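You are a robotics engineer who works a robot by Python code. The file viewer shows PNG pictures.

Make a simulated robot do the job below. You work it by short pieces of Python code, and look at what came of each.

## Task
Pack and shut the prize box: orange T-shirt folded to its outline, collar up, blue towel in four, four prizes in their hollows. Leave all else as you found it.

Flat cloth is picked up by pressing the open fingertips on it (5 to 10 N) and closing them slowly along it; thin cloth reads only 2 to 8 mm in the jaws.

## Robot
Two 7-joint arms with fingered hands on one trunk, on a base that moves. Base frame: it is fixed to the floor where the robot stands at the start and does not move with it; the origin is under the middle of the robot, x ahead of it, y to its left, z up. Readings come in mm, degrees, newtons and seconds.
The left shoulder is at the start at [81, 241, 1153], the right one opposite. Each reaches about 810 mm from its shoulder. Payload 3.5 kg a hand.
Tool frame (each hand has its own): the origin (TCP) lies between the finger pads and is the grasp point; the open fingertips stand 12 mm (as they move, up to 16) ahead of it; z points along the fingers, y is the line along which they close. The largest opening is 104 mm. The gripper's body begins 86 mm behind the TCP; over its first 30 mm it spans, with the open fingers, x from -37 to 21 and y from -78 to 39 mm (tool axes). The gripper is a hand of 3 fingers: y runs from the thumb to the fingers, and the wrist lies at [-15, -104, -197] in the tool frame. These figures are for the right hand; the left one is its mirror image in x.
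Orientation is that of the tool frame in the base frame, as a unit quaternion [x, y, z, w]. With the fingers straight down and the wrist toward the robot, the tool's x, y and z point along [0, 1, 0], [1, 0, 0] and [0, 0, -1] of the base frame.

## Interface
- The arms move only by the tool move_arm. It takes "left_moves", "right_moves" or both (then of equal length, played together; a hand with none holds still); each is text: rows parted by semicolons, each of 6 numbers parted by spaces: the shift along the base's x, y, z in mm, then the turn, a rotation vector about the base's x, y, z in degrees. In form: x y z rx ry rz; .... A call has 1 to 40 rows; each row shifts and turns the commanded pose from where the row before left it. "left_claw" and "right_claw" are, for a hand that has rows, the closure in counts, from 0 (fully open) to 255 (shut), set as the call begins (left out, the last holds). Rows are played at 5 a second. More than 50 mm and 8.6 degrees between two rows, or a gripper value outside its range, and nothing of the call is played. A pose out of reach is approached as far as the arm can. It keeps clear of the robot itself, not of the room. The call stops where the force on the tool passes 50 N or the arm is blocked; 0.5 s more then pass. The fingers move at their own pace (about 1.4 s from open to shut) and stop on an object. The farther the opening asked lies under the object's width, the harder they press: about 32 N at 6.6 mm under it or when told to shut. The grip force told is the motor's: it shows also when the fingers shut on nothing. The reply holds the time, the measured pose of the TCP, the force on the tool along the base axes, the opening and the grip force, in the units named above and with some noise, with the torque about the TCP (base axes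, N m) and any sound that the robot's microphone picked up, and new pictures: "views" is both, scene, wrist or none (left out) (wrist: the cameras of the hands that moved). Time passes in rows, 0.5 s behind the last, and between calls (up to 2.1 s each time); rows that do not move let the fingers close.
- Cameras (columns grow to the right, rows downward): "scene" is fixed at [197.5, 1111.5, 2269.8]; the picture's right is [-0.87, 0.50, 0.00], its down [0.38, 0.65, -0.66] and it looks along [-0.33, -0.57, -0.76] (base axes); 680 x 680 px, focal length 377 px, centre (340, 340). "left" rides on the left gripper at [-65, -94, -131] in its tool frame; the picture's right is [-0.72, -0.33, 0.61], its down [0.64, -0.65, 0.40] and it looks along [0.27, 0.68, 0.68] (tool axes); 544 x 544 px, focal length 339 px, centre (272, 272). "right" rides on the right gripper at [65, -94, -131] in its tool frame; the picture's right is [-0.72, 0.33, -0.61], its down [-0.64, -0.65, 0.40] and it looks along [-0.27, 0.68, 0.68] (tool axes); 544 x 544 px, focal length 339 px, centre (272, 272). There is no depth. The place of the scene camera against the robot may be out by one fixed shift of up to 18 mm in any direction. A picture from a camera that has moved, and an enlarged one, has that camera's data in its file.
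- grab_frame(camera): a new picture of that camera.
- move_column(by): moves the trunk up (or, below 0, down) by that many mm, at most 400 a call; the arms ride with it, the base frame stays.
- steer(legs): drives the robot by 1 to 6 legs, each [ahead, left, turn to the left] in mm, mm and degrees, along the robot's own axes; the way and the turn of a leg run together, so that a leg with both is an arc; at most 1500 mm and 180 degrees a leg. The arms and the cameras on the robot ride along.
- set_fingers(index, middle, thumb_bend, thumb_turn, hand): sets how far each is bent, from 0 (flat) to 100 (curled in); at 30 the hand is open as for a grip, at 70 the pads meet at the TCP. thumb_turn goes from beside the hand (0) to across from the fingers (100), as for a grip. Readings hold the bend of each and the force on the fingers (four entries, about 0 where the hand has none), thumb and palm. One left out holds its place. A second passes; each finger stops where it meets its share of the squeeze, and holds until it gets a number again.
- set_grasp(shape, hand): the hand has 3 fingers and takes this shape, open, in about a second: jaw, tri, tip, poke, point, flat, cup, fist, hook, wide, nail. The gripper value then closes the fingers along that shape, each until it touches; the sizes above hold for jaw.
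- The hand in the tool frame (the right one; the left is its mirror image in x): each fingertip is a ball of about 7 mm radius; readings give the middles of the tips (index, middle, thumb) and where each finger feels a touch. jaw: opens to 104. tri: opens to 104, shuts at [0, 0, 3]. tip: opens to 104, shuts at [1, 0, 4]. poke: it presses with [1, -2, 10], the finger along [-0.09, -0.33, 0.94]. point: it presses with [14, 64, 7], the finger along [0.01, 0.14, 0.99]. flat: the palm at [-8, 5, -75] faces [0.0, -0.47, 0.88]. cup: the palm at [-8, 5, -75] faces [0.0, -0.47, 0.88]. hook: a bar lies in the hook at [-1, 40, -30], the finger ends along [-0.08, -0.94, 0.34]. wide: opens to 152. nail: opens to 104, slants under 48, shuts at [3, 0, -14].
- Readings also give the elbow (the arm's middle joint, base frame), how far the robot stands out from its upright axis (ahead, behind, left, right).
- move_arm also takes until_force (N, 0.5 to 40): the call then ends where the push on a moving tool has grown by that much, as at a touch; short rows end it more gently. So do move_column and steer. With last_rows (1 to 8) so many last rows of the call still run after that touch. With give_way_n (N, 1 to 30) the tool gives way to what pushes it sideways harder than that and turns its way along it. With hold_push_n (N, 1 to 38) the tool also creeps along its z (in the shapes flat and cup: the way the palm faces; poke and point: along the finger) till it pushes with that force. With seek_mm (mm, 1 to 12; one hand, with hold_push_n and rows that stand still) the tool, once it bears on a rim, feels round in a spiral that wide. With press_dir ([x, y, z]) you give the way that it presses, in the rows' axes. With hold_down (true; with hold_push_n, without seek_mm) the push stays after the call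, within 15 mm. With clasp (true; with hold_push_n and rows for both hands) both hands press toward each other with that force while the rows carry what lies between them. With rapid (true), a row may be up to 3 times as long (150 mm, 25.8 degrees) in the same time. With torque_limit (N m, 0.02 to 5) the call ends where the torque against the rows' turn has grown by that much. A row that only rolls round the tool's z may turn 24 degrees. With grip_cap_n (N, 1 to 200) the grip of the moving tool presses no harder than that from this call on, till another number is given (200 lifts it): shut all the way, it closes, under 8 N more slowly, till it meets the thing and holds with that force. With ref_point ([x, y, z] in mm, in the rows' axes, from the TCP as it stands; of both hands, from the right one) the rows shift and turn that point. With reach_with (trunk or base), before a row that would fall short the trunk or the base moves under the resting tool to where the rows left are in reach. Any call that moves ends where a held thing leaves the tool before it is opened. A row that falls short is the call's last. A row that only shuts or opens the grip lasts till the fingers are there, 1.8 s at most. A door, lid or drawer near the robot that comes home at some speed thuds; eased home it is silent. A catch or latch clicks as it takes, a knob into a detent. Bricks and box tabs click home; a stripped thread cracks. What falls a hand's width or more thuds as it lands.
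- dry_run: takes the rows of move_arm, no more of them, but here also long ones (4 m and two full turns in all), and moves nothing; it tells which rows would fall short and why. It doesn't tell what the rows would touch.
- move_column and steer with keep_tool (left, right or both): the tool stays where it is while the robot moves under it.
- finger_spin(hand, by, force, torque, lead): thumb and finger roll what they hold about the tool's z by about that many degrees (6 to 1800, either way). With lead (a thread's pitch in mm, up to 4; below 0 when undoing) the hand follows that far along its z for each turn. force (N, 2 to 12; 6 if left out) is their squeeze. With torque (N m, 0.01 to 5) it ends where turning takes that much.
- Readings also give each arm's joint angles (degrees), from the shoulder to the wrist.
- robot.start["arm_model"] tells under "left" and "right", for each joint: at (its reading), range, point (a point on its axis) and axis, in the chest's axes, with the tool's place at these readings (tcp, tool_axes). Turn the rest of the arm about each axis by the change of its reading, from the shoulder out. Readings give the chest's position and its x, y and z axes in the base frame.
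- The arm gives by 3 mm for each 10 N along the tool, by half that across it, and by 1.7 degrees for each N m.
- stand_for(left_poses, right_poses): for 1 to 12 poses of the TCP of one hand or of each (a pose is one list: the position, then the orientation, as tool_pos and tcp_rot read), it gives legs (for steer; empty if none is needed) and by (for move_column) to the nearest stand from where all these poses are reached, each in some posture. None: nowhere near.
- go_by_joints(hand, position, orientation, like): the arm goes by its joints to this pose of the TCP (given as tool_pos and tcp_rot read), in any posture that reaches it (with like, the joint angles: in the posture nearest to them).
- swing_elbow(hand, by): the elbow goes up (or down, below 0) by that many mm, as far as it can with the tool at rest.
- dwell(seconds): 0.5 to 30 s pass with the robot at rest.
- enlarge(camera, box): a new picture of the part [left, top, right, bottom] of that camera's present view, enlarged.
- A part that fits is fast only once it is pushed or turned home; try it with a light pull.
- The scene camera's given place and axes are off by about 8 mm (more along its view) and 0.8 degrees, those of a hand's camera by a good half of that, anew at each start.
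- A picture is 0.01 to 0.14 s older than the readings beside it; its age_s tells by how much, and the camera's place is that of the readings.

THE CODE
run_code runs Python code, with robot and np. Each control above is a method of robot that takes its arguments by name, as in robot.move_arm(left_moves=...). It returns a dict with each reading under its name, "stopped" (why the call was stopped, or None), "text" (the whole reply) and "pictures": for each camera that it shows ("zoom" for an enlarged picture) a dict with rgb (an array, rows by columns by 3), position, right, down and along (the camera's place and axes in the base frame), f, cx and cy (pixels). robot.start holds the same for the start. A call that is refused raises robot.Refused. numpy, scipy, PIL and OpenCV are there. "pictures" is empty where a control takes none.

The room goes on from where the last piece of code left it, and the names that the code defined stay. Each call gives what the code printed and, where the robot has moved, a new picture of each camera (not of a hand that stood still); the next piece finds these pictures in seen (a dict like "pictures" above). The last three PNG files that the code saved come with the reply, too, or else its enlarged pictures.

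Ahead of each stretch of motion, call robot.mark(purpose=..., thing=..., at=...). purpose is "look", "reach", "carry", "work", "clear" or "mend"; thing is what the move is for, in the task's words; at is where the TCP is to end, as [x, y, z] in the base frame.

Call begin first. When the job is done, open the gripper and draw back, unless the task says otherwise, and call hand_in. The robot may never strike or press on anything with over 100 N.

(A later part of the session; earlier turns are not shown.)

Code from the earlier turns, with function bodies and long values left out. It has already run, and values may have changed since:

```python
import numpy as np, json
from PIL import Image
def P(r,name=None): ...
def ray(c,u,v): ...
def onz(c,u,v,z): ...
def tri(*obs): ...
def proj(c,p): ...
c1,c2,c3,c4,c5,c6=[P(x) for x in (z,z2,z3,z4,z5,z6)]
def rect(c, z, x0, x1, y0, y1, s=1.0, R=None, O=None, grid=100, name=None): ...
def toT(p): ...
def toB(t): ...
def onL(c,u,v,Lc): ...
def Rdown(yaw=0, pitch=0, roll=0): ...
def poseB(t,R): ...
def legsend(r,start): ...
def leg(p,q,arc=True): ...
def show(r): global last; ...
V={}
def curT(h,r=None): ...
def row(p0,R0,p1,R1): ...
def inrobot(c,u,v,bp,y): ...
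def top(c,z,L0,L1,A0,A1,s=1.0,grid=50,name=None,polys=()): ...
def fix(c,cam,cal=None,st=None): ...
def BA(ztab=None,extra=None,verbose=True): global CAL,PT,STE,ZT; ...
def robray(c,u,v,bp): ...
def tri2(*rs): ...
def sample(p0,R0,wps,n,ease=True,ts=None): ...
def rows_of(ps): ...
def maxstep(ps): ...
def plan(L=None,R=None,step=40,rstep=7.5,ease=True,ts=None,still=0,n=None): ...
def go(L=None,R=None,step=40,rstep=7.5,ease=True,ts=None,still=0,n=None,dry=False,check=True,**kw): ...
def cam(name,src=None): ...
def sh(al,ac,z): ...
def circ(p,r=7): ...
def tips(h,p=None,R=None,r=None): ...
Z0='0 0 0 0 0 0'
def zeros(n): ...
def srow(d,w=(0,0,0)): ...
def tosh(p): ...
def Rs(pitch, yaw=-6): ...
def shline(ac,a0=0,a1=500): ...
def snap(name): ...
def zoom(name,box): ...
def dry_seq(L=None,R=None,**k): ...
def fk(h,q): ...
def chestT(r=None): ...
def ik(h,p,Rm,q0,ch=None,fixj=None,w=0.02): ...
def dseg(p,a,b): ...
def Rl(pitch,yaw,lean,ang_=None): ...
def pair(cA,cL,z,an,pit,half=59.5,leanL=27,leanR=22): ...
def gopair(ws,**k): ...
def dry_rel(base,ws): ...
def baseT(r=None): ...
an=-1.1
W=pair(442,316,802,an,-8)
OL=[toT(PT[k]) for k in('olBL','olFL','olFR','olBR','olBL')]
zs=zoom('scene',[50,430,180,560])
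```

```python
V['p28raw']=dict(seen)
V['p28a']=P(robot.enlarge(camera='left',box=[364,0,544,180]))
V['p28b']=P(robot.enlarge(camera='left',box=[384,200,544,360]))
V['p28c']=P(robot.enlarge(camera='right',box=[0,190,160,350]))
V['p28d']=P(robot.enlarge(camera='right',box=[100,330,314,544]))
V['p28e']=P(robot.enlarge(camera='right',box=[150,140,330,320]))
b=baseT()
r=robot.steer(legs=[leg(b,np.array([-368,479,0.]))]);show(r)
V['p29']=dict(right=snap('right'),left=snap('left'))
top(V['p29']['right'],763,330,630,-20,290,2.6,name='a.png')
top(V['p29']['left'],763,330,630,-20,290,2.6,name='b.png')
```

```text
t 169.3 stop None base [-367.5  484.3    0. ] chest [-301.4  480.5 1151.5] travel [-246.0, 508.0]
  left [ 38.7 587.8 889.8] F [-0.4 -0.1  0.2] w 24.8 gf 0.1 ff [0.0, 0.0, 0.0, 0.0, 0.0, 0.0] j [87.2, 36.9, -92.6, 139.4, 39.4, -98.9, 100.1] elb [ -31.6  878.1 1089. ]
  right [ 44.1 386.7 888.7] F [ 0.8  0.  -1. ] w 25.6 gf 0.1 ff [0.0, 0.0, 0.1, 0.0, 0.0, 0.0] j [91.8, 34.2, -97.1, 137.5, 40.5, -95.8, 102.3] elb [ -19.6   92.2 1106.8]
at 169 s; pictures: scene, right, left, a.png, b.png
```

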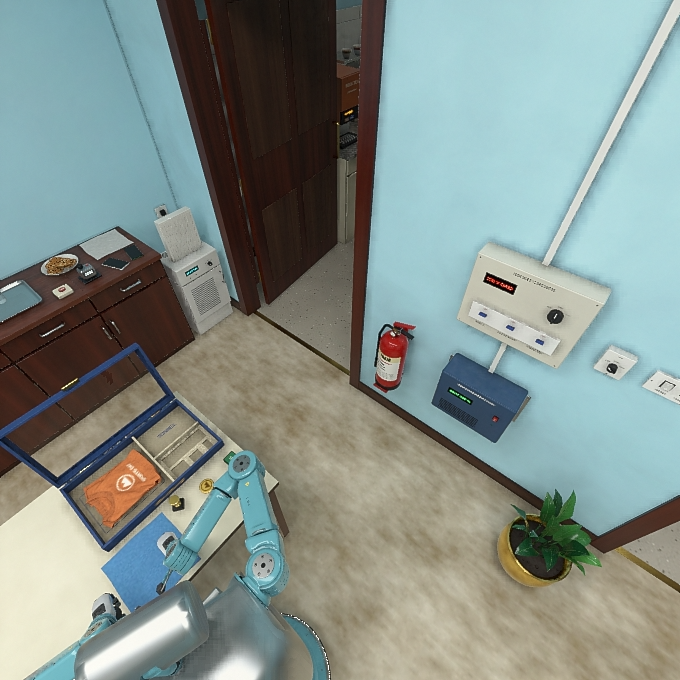

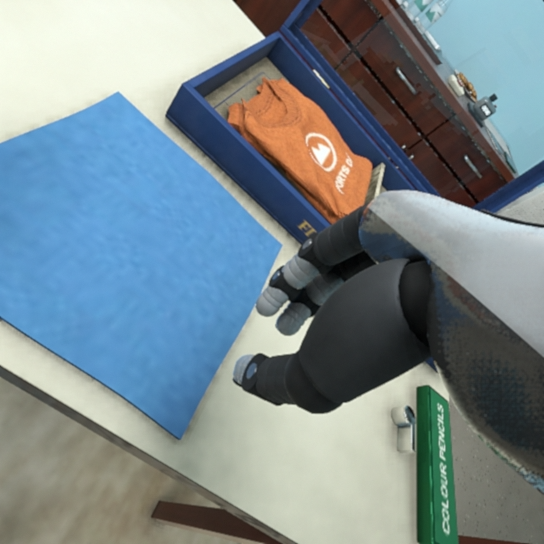

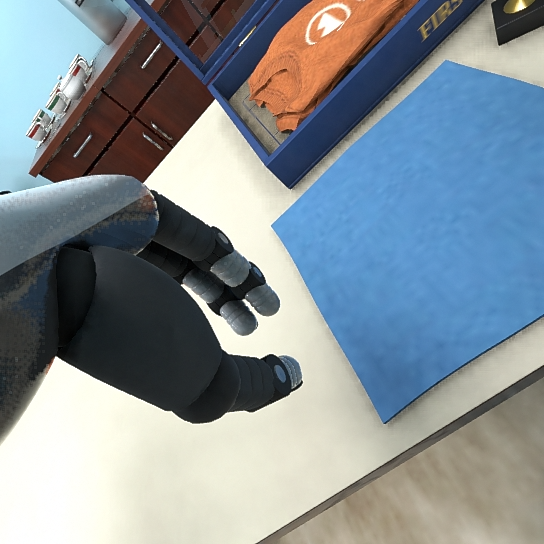

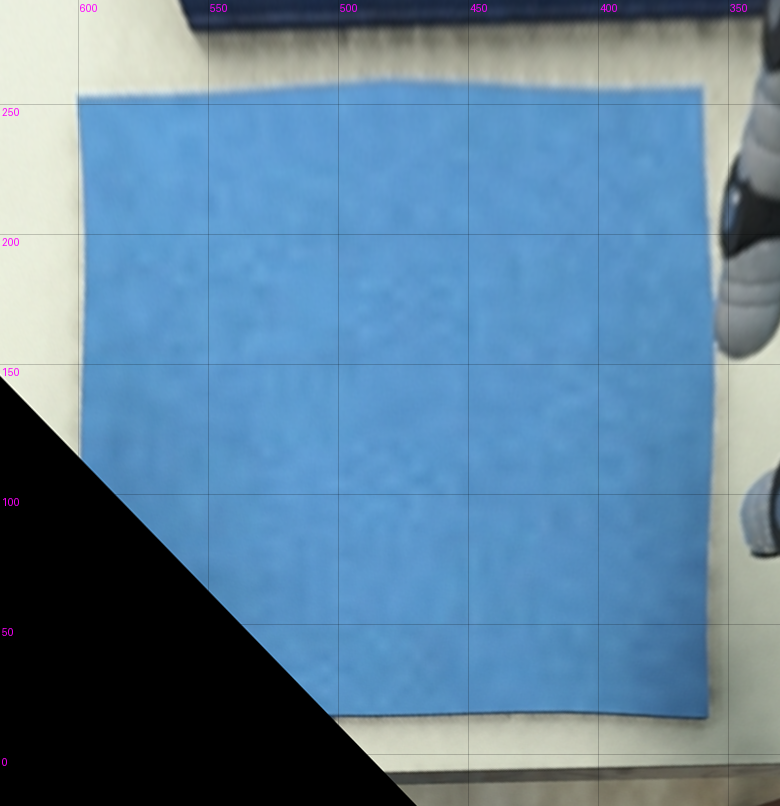

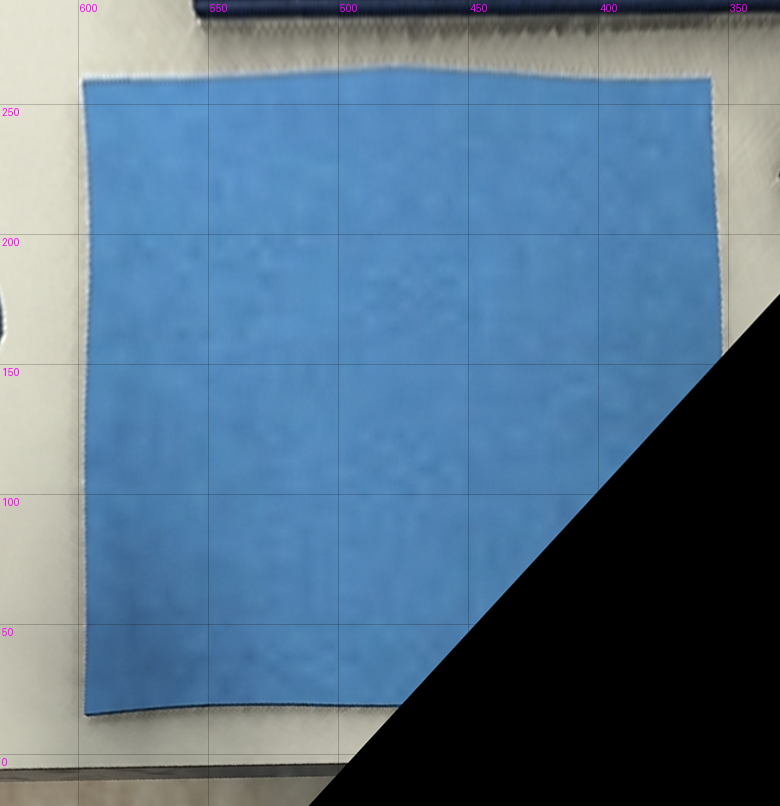

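```python
R0_=Rs(0,0)
r=go(L=[((37.5,579,810),R0_),((37.5,579,781),R0_)],R=[((37,378,810),R0_),((37,378,781),R0_)],step=22,still=1)
top(snap('right'),763,330,450,-20,100,5,name='a.png',polys=[circ(t) for t in tips('right')])
top(snap('left'),763,510,630,-20,100,5,name='b.png',polys=[circ(t) for t in tips('left')])
```

```text
t 171.7 stop None base [-367.8  484.7    0. ] chest [-303.3  480.9 1151.1] travel [-246.0, 508.0]
  left [ 36.5 579.8 782.3] F [-0.2 -0.5  0.6] w 24.8 gf 0.0 ff [0.0, 0.0, 0.1, 0.0, 0.0, 0.0] j [75.7, 33.9, -104.1, 128.6, 20.6, -89.7, 102.4] elb [ -47.5  868.  1031.9]
  right [ 36.9 378.  782.5] F [ 0.1 -0.3 -0.2] w 25.6 gf 0.1 ff [0.1, 0.1, 0.1, 0.0, 0.0, 0.1] j [80.1, 34.4, -109.0, 129.7, 21.1, -87.7, 105.7] elb [ -38.6   92.1 1047.6]
at 172 s; pictures: scene, right, left, a.png, b.png
```

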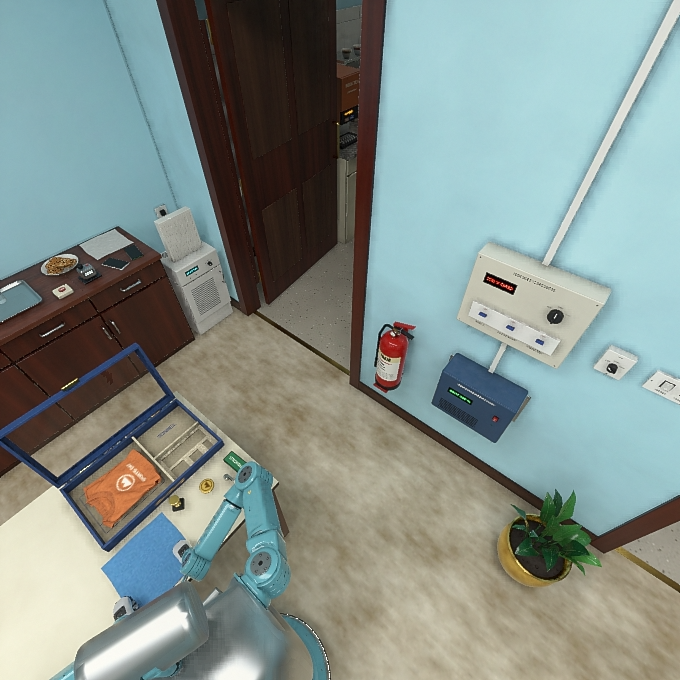

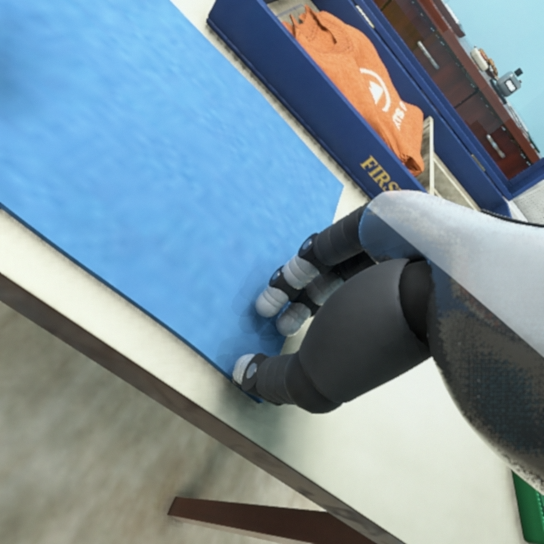

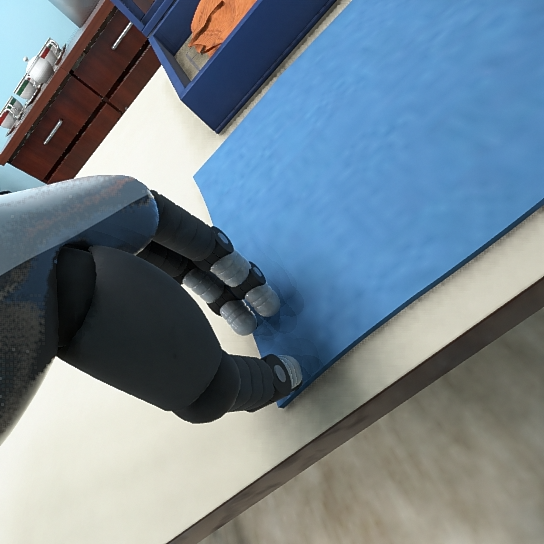

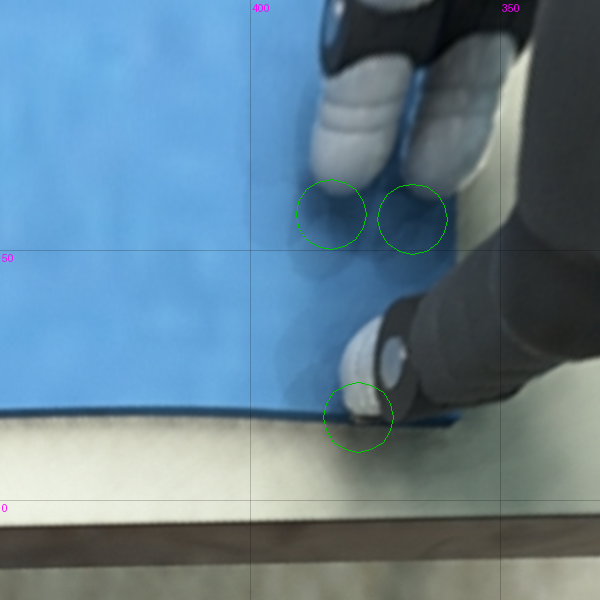

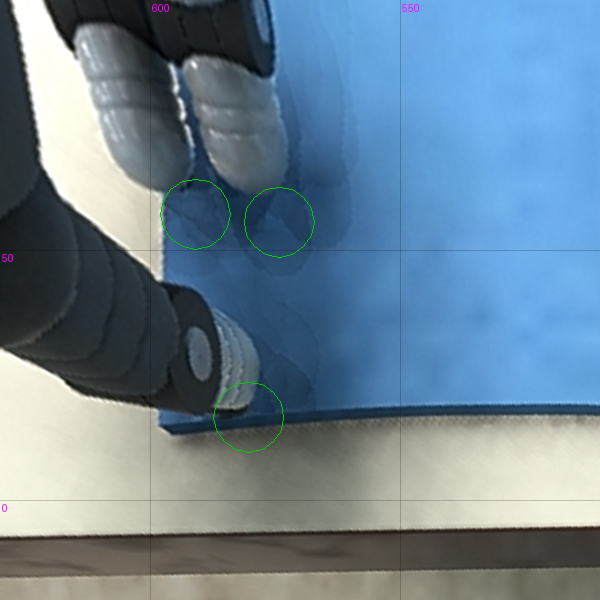

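```python
m=';'.join([srow((2,0,0))]+[Z0]*4)
r=robot.move_arm(left_moves=m,right_moves=m,hold_push_n=7);show(r)
m=';'.join([srow((3,0,0))]*3+[Z0]*3)
r=robot.move_arm(left_moves=m,right_moves=m,hold_push_n=7,left_claw=255,right_claw=255,grip_cap_n=7.5);show(r)
print(r['left_fingertips'],r['right_fingertips'])
Image.fromarray(zoom('right',[130,230,390,490])['rgb']).save('a.png');Image.fromarray(zoom('left',[190,220,450,480])['rgb']).save('b.png')
```

```text
t 173.2 stop None base [-367.8  484.7    0. ] chest [-303.6  480.4 1152.7] travel [-246.0, 508.0]
  left [ 39.4 579.4 773.9] F [0.7 0.6 7.3] w 24.6 gf 0.0 ff [0.1, 0.0, 0.1, 0.0, 0.0, 0.0] j [74.8, 33.7, -104.5, 127.0, 19.3, -88.5, 102.2] elb [ -46.7  865.8 1028.5]
  right [ 40.2 376.9 773. ] F [-0.6  0.1  9.8] w 24.6 gf 0.1 ff [0.0, 0.0, 0.1, 0.1, 0.1, 0.0] j [79.0, 34.3, -109.4, 127.9, 19.5, -86.3, 105.5] elb [ -39.1   93.9 1043.1]
t 174.9 stop None base [-364.4  482.9    0. ] chest [-303.6  480.4 1152.6] travel [-246.0, 508.0]
  left [ 49.2 578.1 773.2] F [-0.3 -0.1  8.4] w 0.0 gf 7.5 ff [0.0, 0.0, 0.0, 0.0, 0.0, 0.0] j [75.2, 33.9, -103.8, 125.7, 20.0, -87.1, 101.3] elb [ -44.5  868.2 1030.4]
  right [ 48.  378.6 773.4] F [0.3 0.6 5.9] w 0.0 gf 7.3 ff [0.0, 0.0, 0.0, 0.0, 0.0, 0.0] j [79.4, 34.2, -108.7, 126.5, 20.6, -85.1, 104.5] elb [ -38.    94.6 1045.5]
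[[-7.2, 2.8, 3.6], [11.1, 3.1, 3.7], [-1.1, -11.6, 3.5]] [[6.3, 1.6, 3.9], [-11.1, 2.0, 2.7], [0.3, -12.0, 3.0]]
at 175 s; pictures: scene, right, left, a.png, b.png
```

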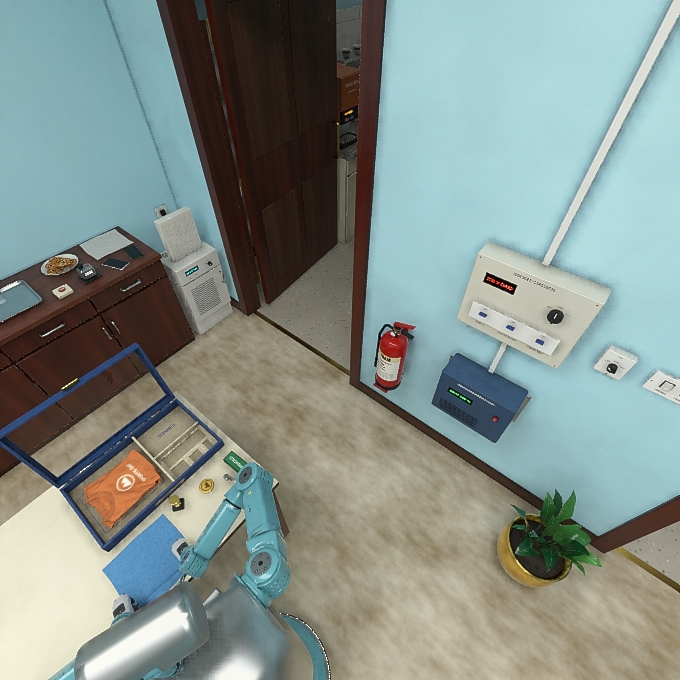

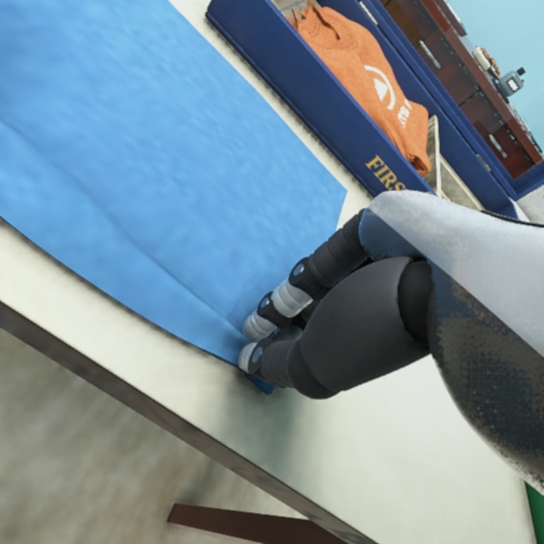

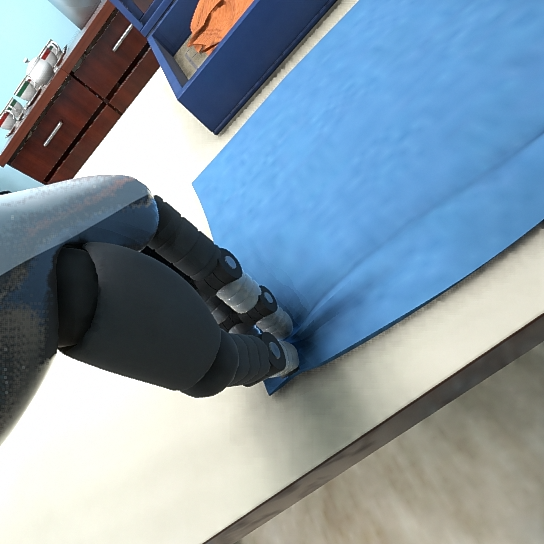

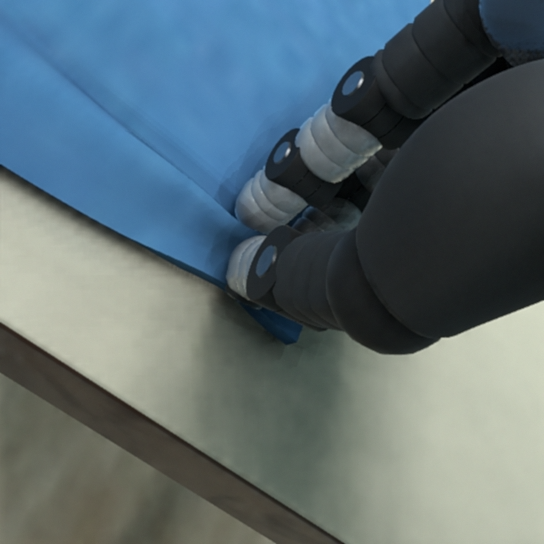

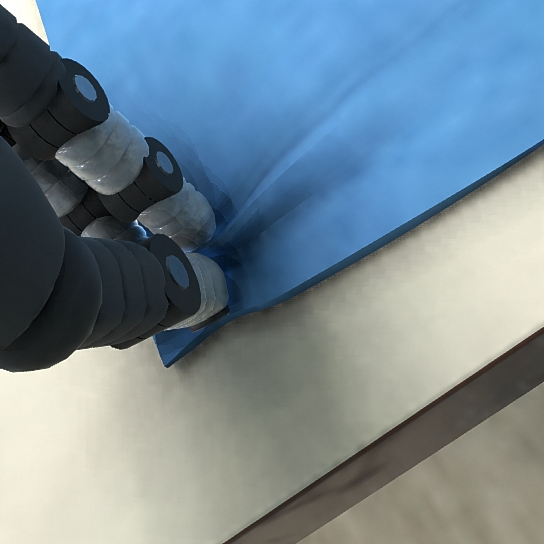

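```python
robot.mark(purpose='work',thing='blue towel: fold it in half',at=list(toB((218,378,787))))
seq=[(56,792,-2,0),(88,828,-6,1),(134,850,-12,2)]
r=go(L=[((a,578.5+t,z),Rs(p,0)) for a,z,p,t in seq],R=[((a,378-t,z),Rs(p,0)) for a,z,p,t in seq],step=14,grip_cap_n=16,left_claw=255,right_claw=255)
top(snap('right'),763,330,630,60,290,2.6,name='a.png')
top(snap('left'),763,330,630,60,290,2.6,name='b.png')
```

```text
t 178.4 stop None base [-364.3  482.8    0. ] chest [-302.7  481.3 1152. ] travel [-246.0, 508.0]
  left [132.8 581.8 848.1] F [0.9 0.1 0.1] w 0.0 gf 15.9 ff [0.0, 0.0, 0.0, 0.0, 0.0, 0.0] j [87.4, 32.6, -90.9, 108.1, 53.0, -80.3, 78.9] elb [ -21.1  858.1 1089.1]
  right [133.9 375.4 848. ] F [-0.4 -0.4 -0.6] w 0.0 gf 16.3 ff [0.1, 0.1, 0.1, 0.1, 0.0, 0.0] j [91.6, 33.2, -96.1, 108.9, 54.5, -77.6, 81.5] elb [ -19.2   99.1 1107.7]
at 179 s; pictures: scene, right, left, a.png, b.png
```

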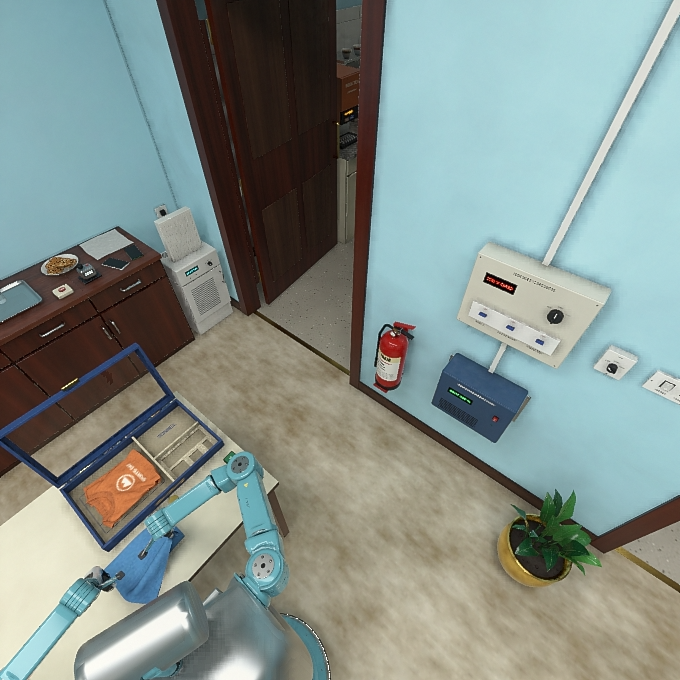

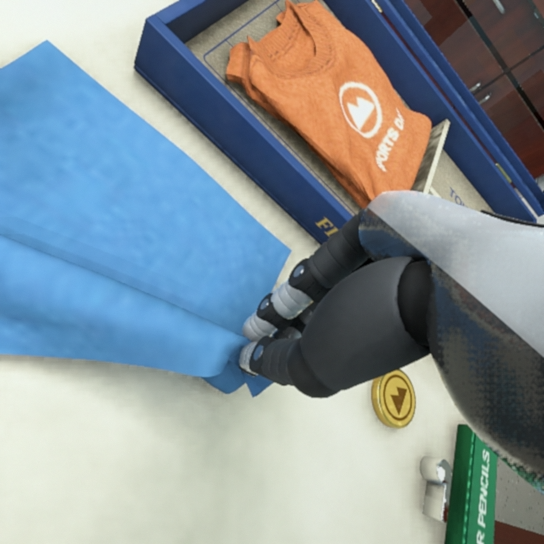

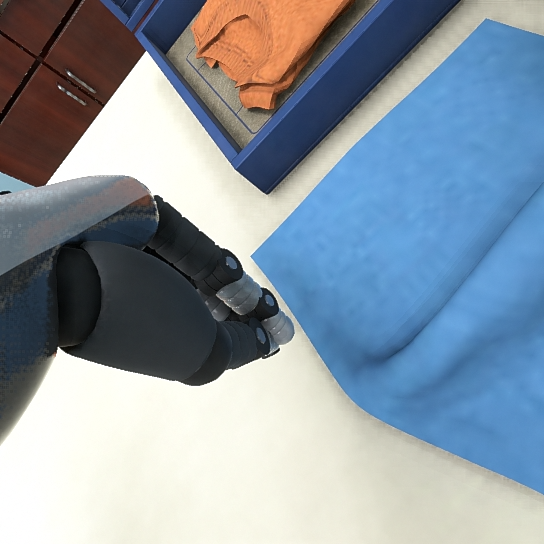

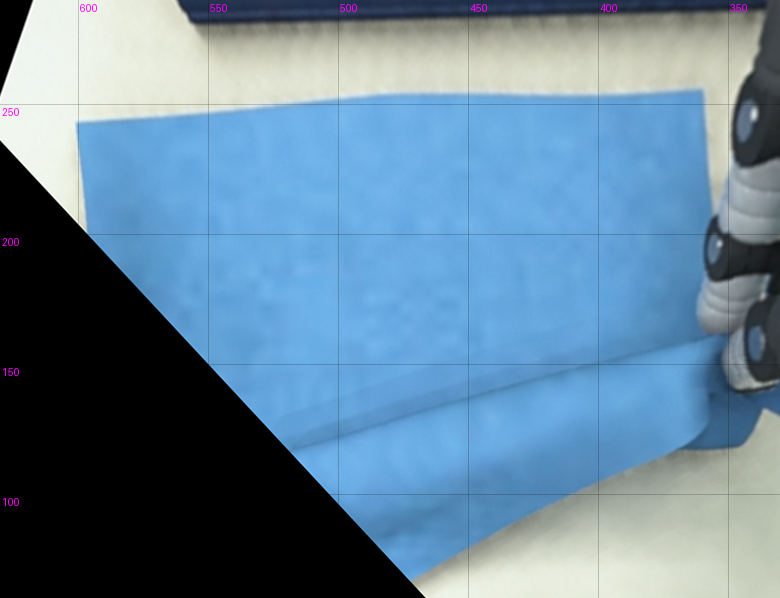

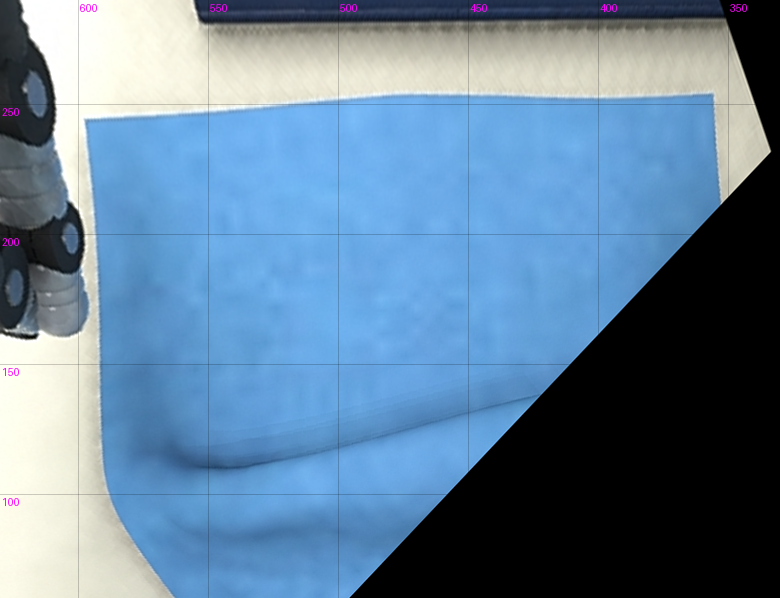

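```python
robot.mark(purpose='mend',thing='blue towel: take the dropped corner again',at=list(toB((40,578,773))))
r=go(L=[((100,582,850),Rs(-6,0)),((60,582,840),Rs(-2,0)),((45,582,832),Rs(0,0))],R=[((88,377,826),Rs(-6,0)),((54,378,794),Rs(-2,0)),((45,378,777),Rs(0,0))],step=14,left_claw=165)
top(snap('right'),763,330,630,-20,290,2.6,name='a.png')
top(snap('left'),763,330,630,-20,290,2.6,name='b.png',polys=[circ(t) for t in tips('left')])
```

```text
t 181.7 stop None base [-364.3  482.8    0. ] chest [-303.7  481.2 1152.1] travel [-246.0, 508.0]
  left [ 45.1 582.2 832.6] F [ 0.2 -0.2  0.1] w 36.6 gf 0.0 ff [0.1, 0.0, 0.1, 0.1, 0.0, 0.1] j [81.6, 35.3, -99.3, 133.2, 29.0, -93.1, 100.0] elb [ -35.4  871.  1060. ]
  right [ 45.3 379.  776.3] F [ 0.2 -0.9  0. ] w 0.0 gf 15.9 ff [0.0, 0.1, 0.1, 0.0, 0.1, 0.0] j [79.5, 34.2, -108.4, 127.2, 21.4, -85.8, 104.5] elb [ -36.9   94.  1046.2]
at 182 s; pictures: scene, right, left, a.png, b.png
```

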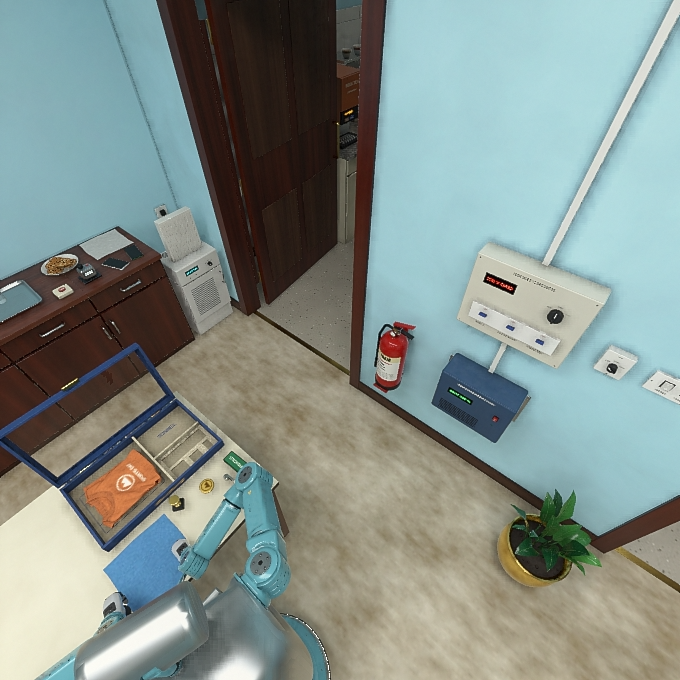

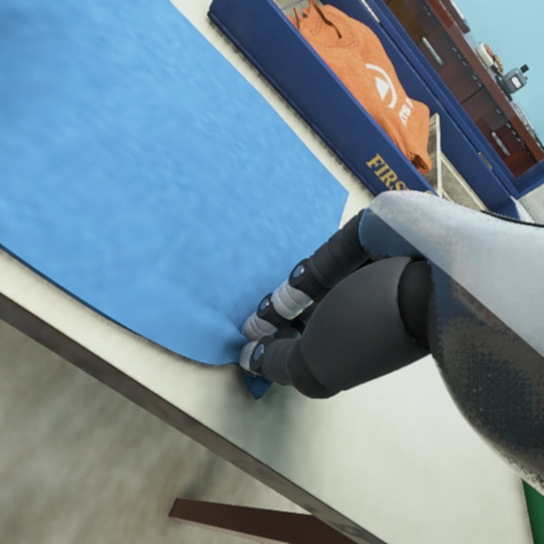

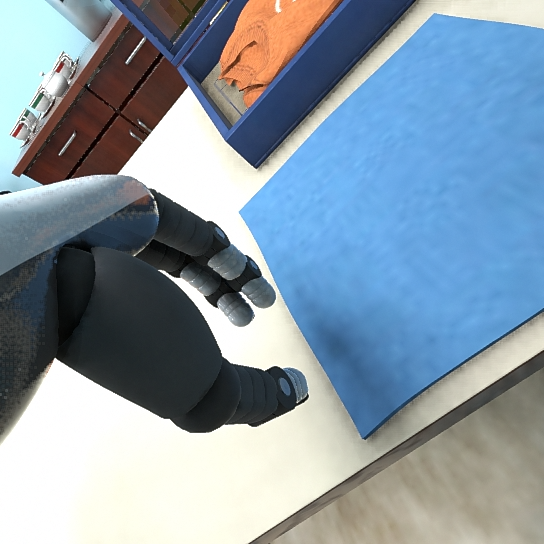

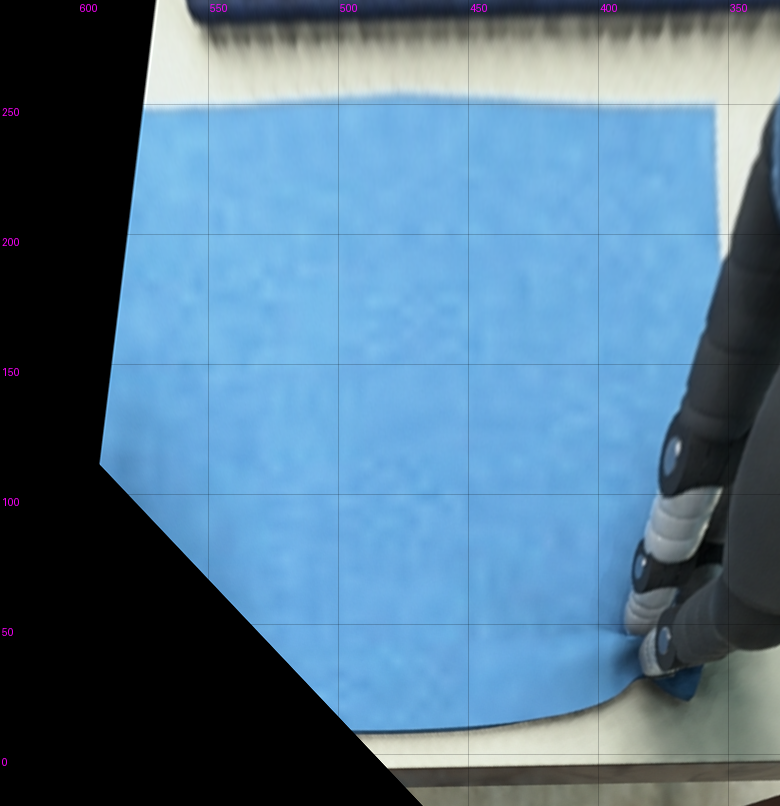

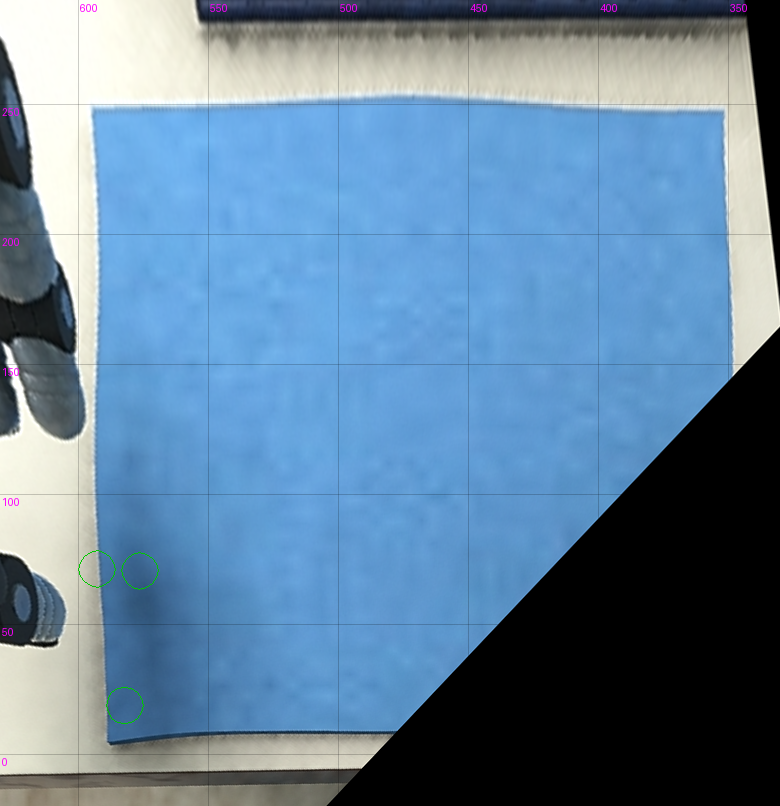

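```python
r=go(L=[((36,568,805),R0_),((35.5,567,781),R0_)],step=18,still=1,left_claw=174)
r=robot.move_arm(left_moves=zeros(5),hold_push_n=7);show(r)
m=';'.join([srow((3,0,0))]*4+[Z0]*3)
r=robot.move_arm(left_moves=m,hold_push_n=7,left_claw=255,grip_cap_n=7.5);show(r)
print(r['left_fingertips'])
Image.fromarray(zoom('left',[190,220,450,480])['rgb']).save('b.png')
top(snap('left'),763,330,630,-20,290,2.6,name='a.png',polys=[circ(t) for t in tips('left')])
```

```text
t 183.0 stop None base [-364.3  482.8    0. ] chest [-304.5  481.3 1151.3] travel [-246.0, 508.0]
  left [ 36.4 566.7 781.3] F [-0.5 -0.2  0.8] w 32.6 gf 0.1 ff [0.0, 0.1, 0.0, 0.0, 0.0, 0.0] j [76.4, 31.3, -105.0, 127.7, 20.7, -90.5, 103.8] elb [ -37.   852.9 1028.8]
  right [ 45.2 379.1 776.2] F [0.6 0.1 0.3] w 0.0 gf 16.2 ff [0.0, 0.0, 0.1, 0.0, 0.0, 0.0] j [79.6, 34.2, -108.3, 127.3, 21.5, -85.9, 104.4] elb [ -36.9   94.  1046.2]
t 184.1 stop None base [-364.3  482.8    0. ] chest [-305.   481.3 1151.4] travel [-246.0, 508.0]
  left [ 37.2 567.2 774.8] F [-0.2  0.3  6.4] w 33.1 gf 0.0 ff [0.0, 0.1, 0.1, 0.1, 0.0, 0.0] j [75.5, 31.2, -105.4, 126.7, 19.5, -89.7, 103.8] elb [ -37.1  852.3 1029.4]
  right [ 45.1 379.  776.1] F [0.1 0.3 0. ] w 0.0 gf 15.7 ff [0.0, 0.0, 0.1, 0.1, 0.0, 0.0] j [79.6, 34.2, -108.4, 127.2, 21.5, -85.8, 104.4] elb [ -36.9   94.  1046.2]
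t 186.1 stop None base [-364.4  482.9    0. ] chest [-302.7  481.5 1152. ] travel [-246.0, 508.0]
  left [ 48.8 565.9 774.5] F [-0.2 -0.3  7.2] w 0.0 gf 7.4 ff [0.0, 0.0, 0.0, 0.1, 0.1, 0.0] j [76.0, 31.3, -104.4, 124.8, 20.5, -88.0, 102.4] elb [ -37.8  854.3 1028.7]
  right [ 44.9 379.  776.3] F [-0.2 -0.3  0.5] w 0.0 gf 15.9 ff [0.0, 0.0, 0.0, 0.0, 0.0, 0.0] j [79.6, 34.2, -108.4, 127.3, 21.5, -85.8, 104.4] elb [ -36.9   94.  1046.2]
[[-6.4, 5.0, 5.8], [10.9, 3.9, 4.0], [-0.6, -10.0, 4.1]]
at 186 s; pictures: scene, left, b.png, a.png
```

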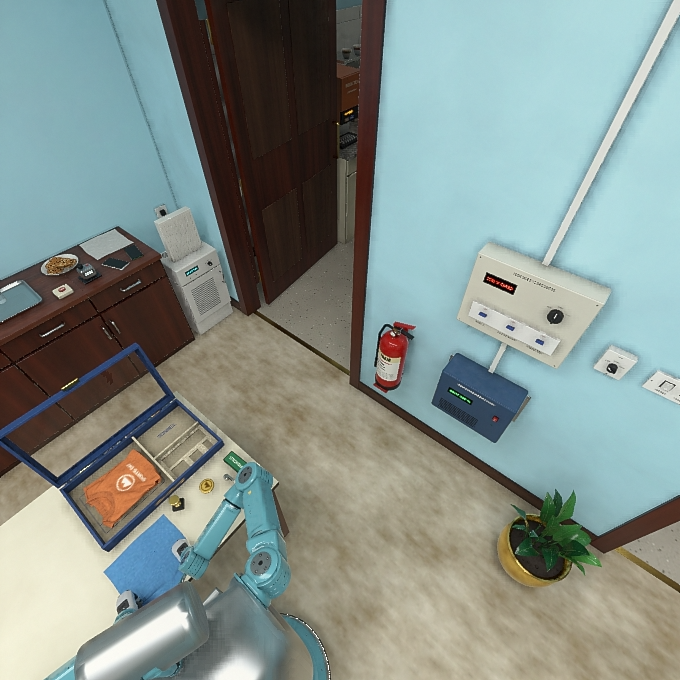

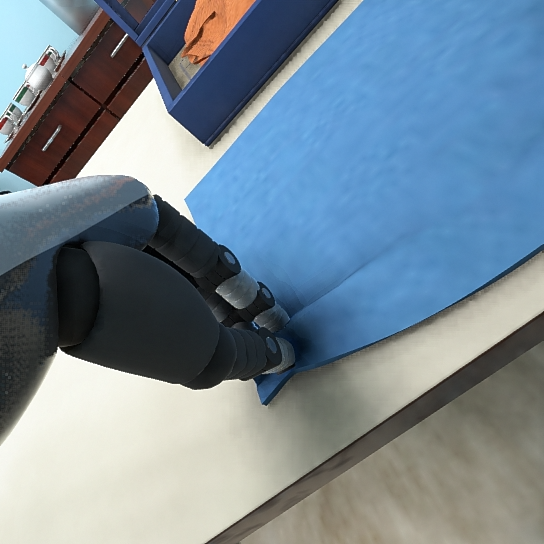

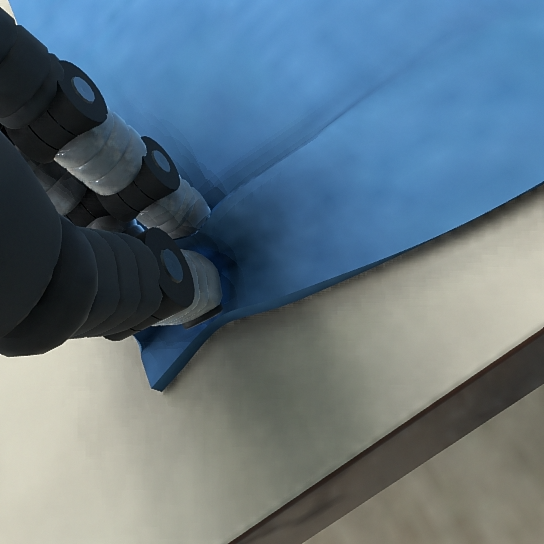

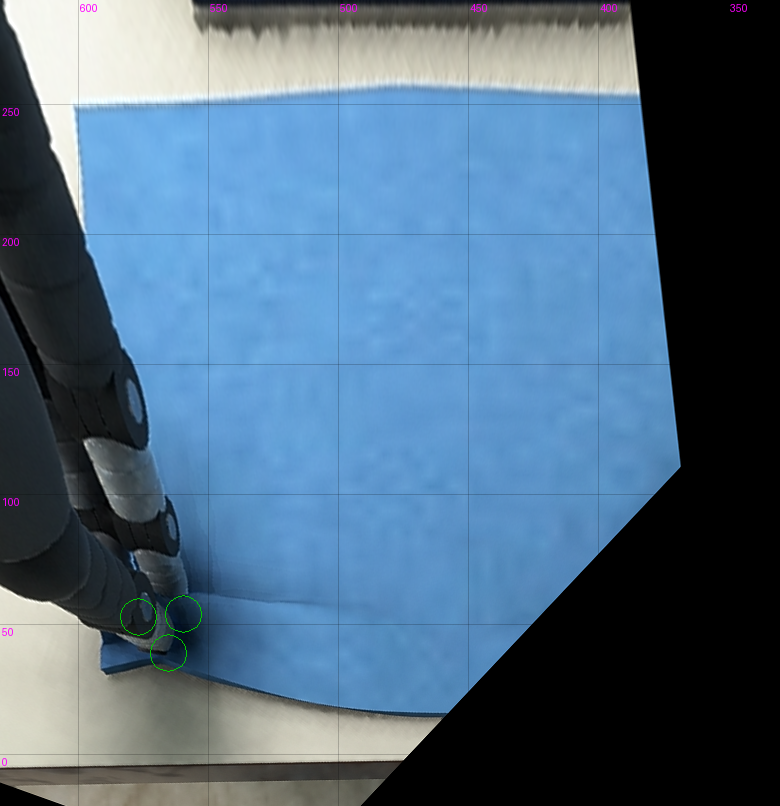

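```python
r=robot.move_arm(left_moves=zeros(2),right_moves=zeros(2),left_claw=255,right_claw=255,grip_cap_n=25);show(r)
robot.mark(purpose='work',thing='blue towel: fold it in half',at=list(toB((215,379,787))))
seq=[(53,792,-2),(85,826,-6),(128,848,-12)]
r=go(L=[((a+3,565,z),Rs(p,0)) for a,z,p in seq],R=[((a,379.5,z),Rs(p,0)) for a,z,p in seq],step=12)
top(snap('right'),763,330,630,60,290,2.6,name='a.png')
top(snap('left'),763,330,630,60,290,2.6,name='b.png')
```

```text
t 187.2 stop None base [-364.3  482.8    0. ] chest [-302.4  481.5 1152. ] travel [-246.0, 508.0]
  left [ 49.1 565.8 774.2] F [0.8 0.  7.1] w 0.0 gf 24.9 ff [0.0, 0.1, 0.0, 0.0, 0.1, 0.0] j [76.0, 31.3, -104.5, 124.8, 20.4, -87.9, 102.4] elb [ -37.8  854.3 1028.7]
  right [ 45.  379.  776.3] F [-0.5  0.4  0.3] w 0.0 gf 24.9 ff [0.0, 0.1, 0.0, 0.1, 0.0, 0.0] j [79.6, 34.2, -108.3, 127.3, 21.5, -85.8, 104.4] elb [ -36.9   94.  1046.2]
t 190.4 stop None base [-364.3  482.8    0. ] chest [-302.2  481.5 1152.2] travel [-246.0, 508.0]
  left [128.9 565.4 844.5] F [-0.5 -0.2 -0.2] w 0.0 gf 24.9 ff [0.0, 0.1, 0.1, 0.0, 0.0, 0.1] j [87.4, 29.7, -91.5, 107.5, 52.5, -81.3, 81.0] elb [ -16.2  847.2 1083.2]
  right [128.  377.7 847.5] F [-0.2 -0.  -0.2] w 0.0 gf 25.1 ff [0.1, 0.0, 0.0, 0.0, 0.0, 0.0] j [91.3, 33.2, -96.0, 110.1, 54.1, -78.0, 82.6] elb [ -19.3   99.2 1107. ]
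at 191 s; pictures: scene, right, left, a.png, b.png
```

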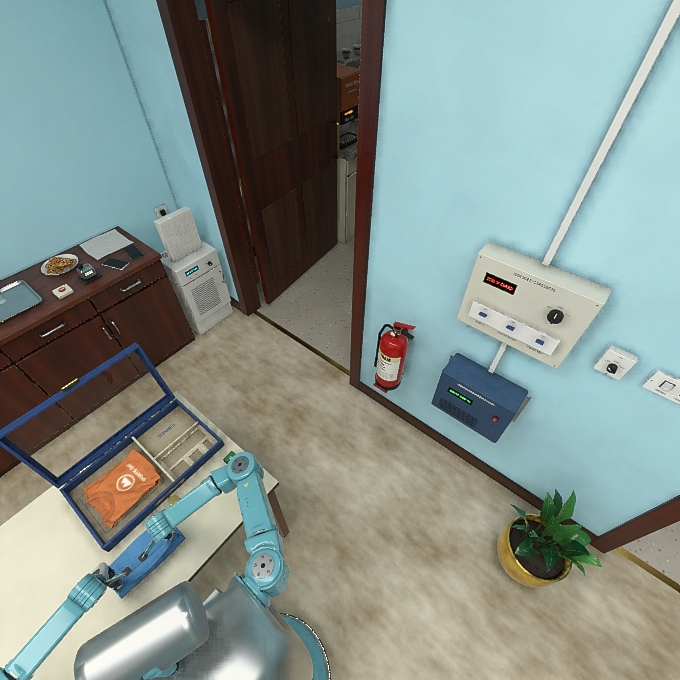

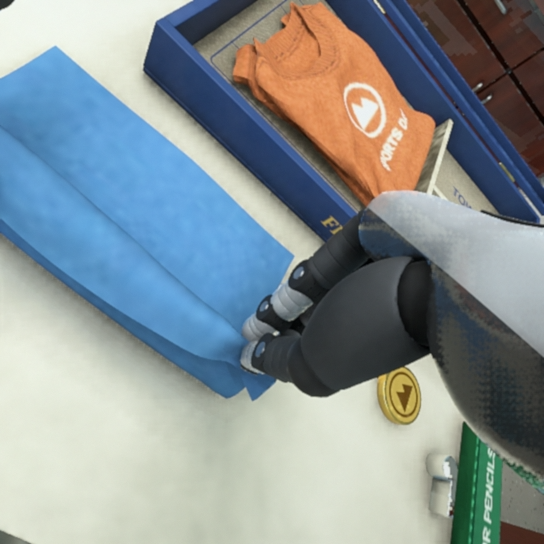

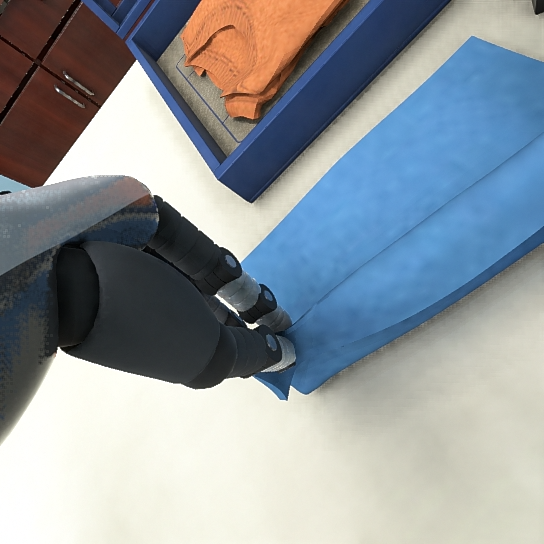

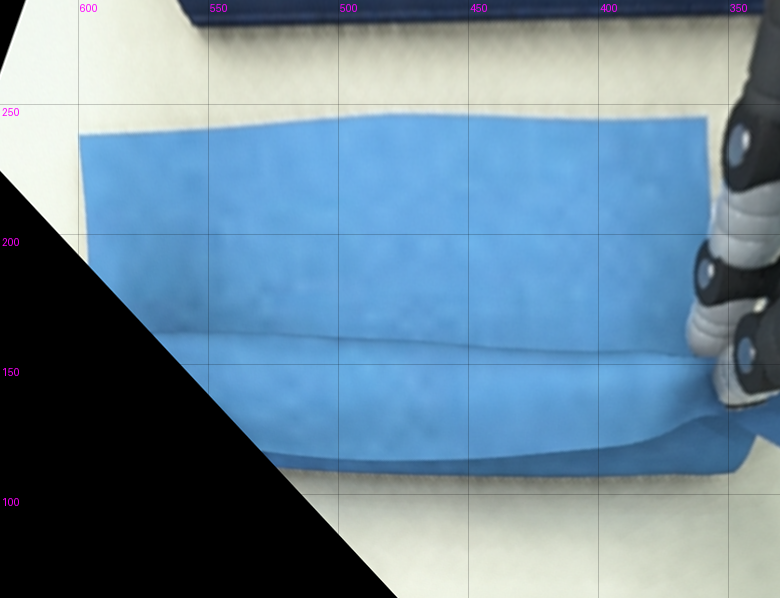

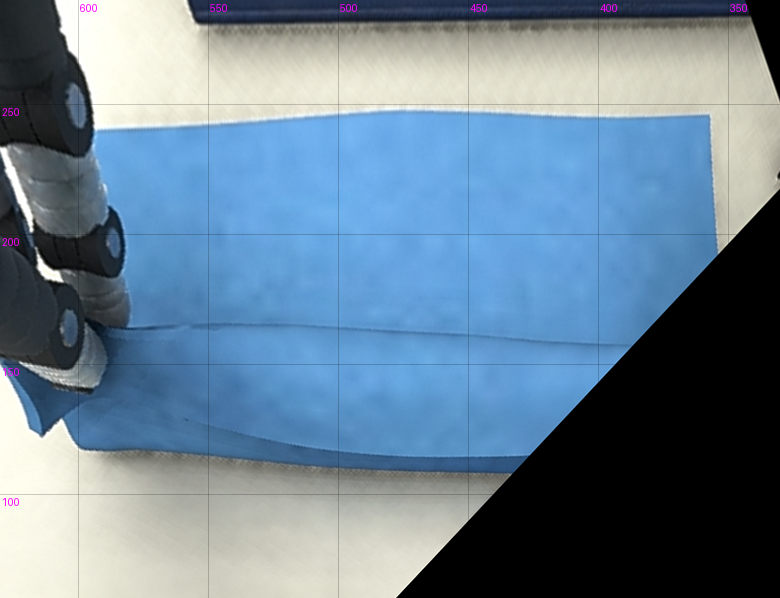

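```python
r=go(L=[((163,568,832),Rs(-14,0)),((190,571,806),Rs(-15,0)),((203,572,788),Rs(-15,0))],R=[((170,380,832),Rs(-12,0)),((201,382,806),Rs(-11,0)),((215,382,788),Rs(-10,0))],step=12)
top(snap('right'),768,330,630,60,290,2.6,name='a.png')
top(snap('left'),768,330,630,60,290,2.6,name='b.png')
top(zoom('scene',[90,490,220,620]),768,330,630,60,290,2.6,name='c.png')
```

```text
t 193.5 stop None base [-364.3  482.8    0. ] chest [-303.2  481.8 1153.2] travel [-246.0, 508.0]
  left [204.5 572.6 787.4] F [-0.8  0.2  0.2] w 0.0 gf 25.0 ff [0.0, 0.0, 0.1, 0.0, 0.1, 0.0] j [83.6, 21.9, -92.5, 80.2, 55.8, -69.1, 65.9] elb [  -4.   808.6 1068.5]
  right [214.7 382.7 789.7] F [ 0.8 -0.5 -0.1] w 0.0 gf 24.5 ff [0.0, 0.1, 0.0, 0.1, 0.1, 0.0] j [85.8, 23.7, -97.0, 82.7, 52.4, -64.9, 70.4] elb [  -3.9  146.6 1072.9]
at 194 s; pictures: scene, right, left, a.png, b.png, c.png
```

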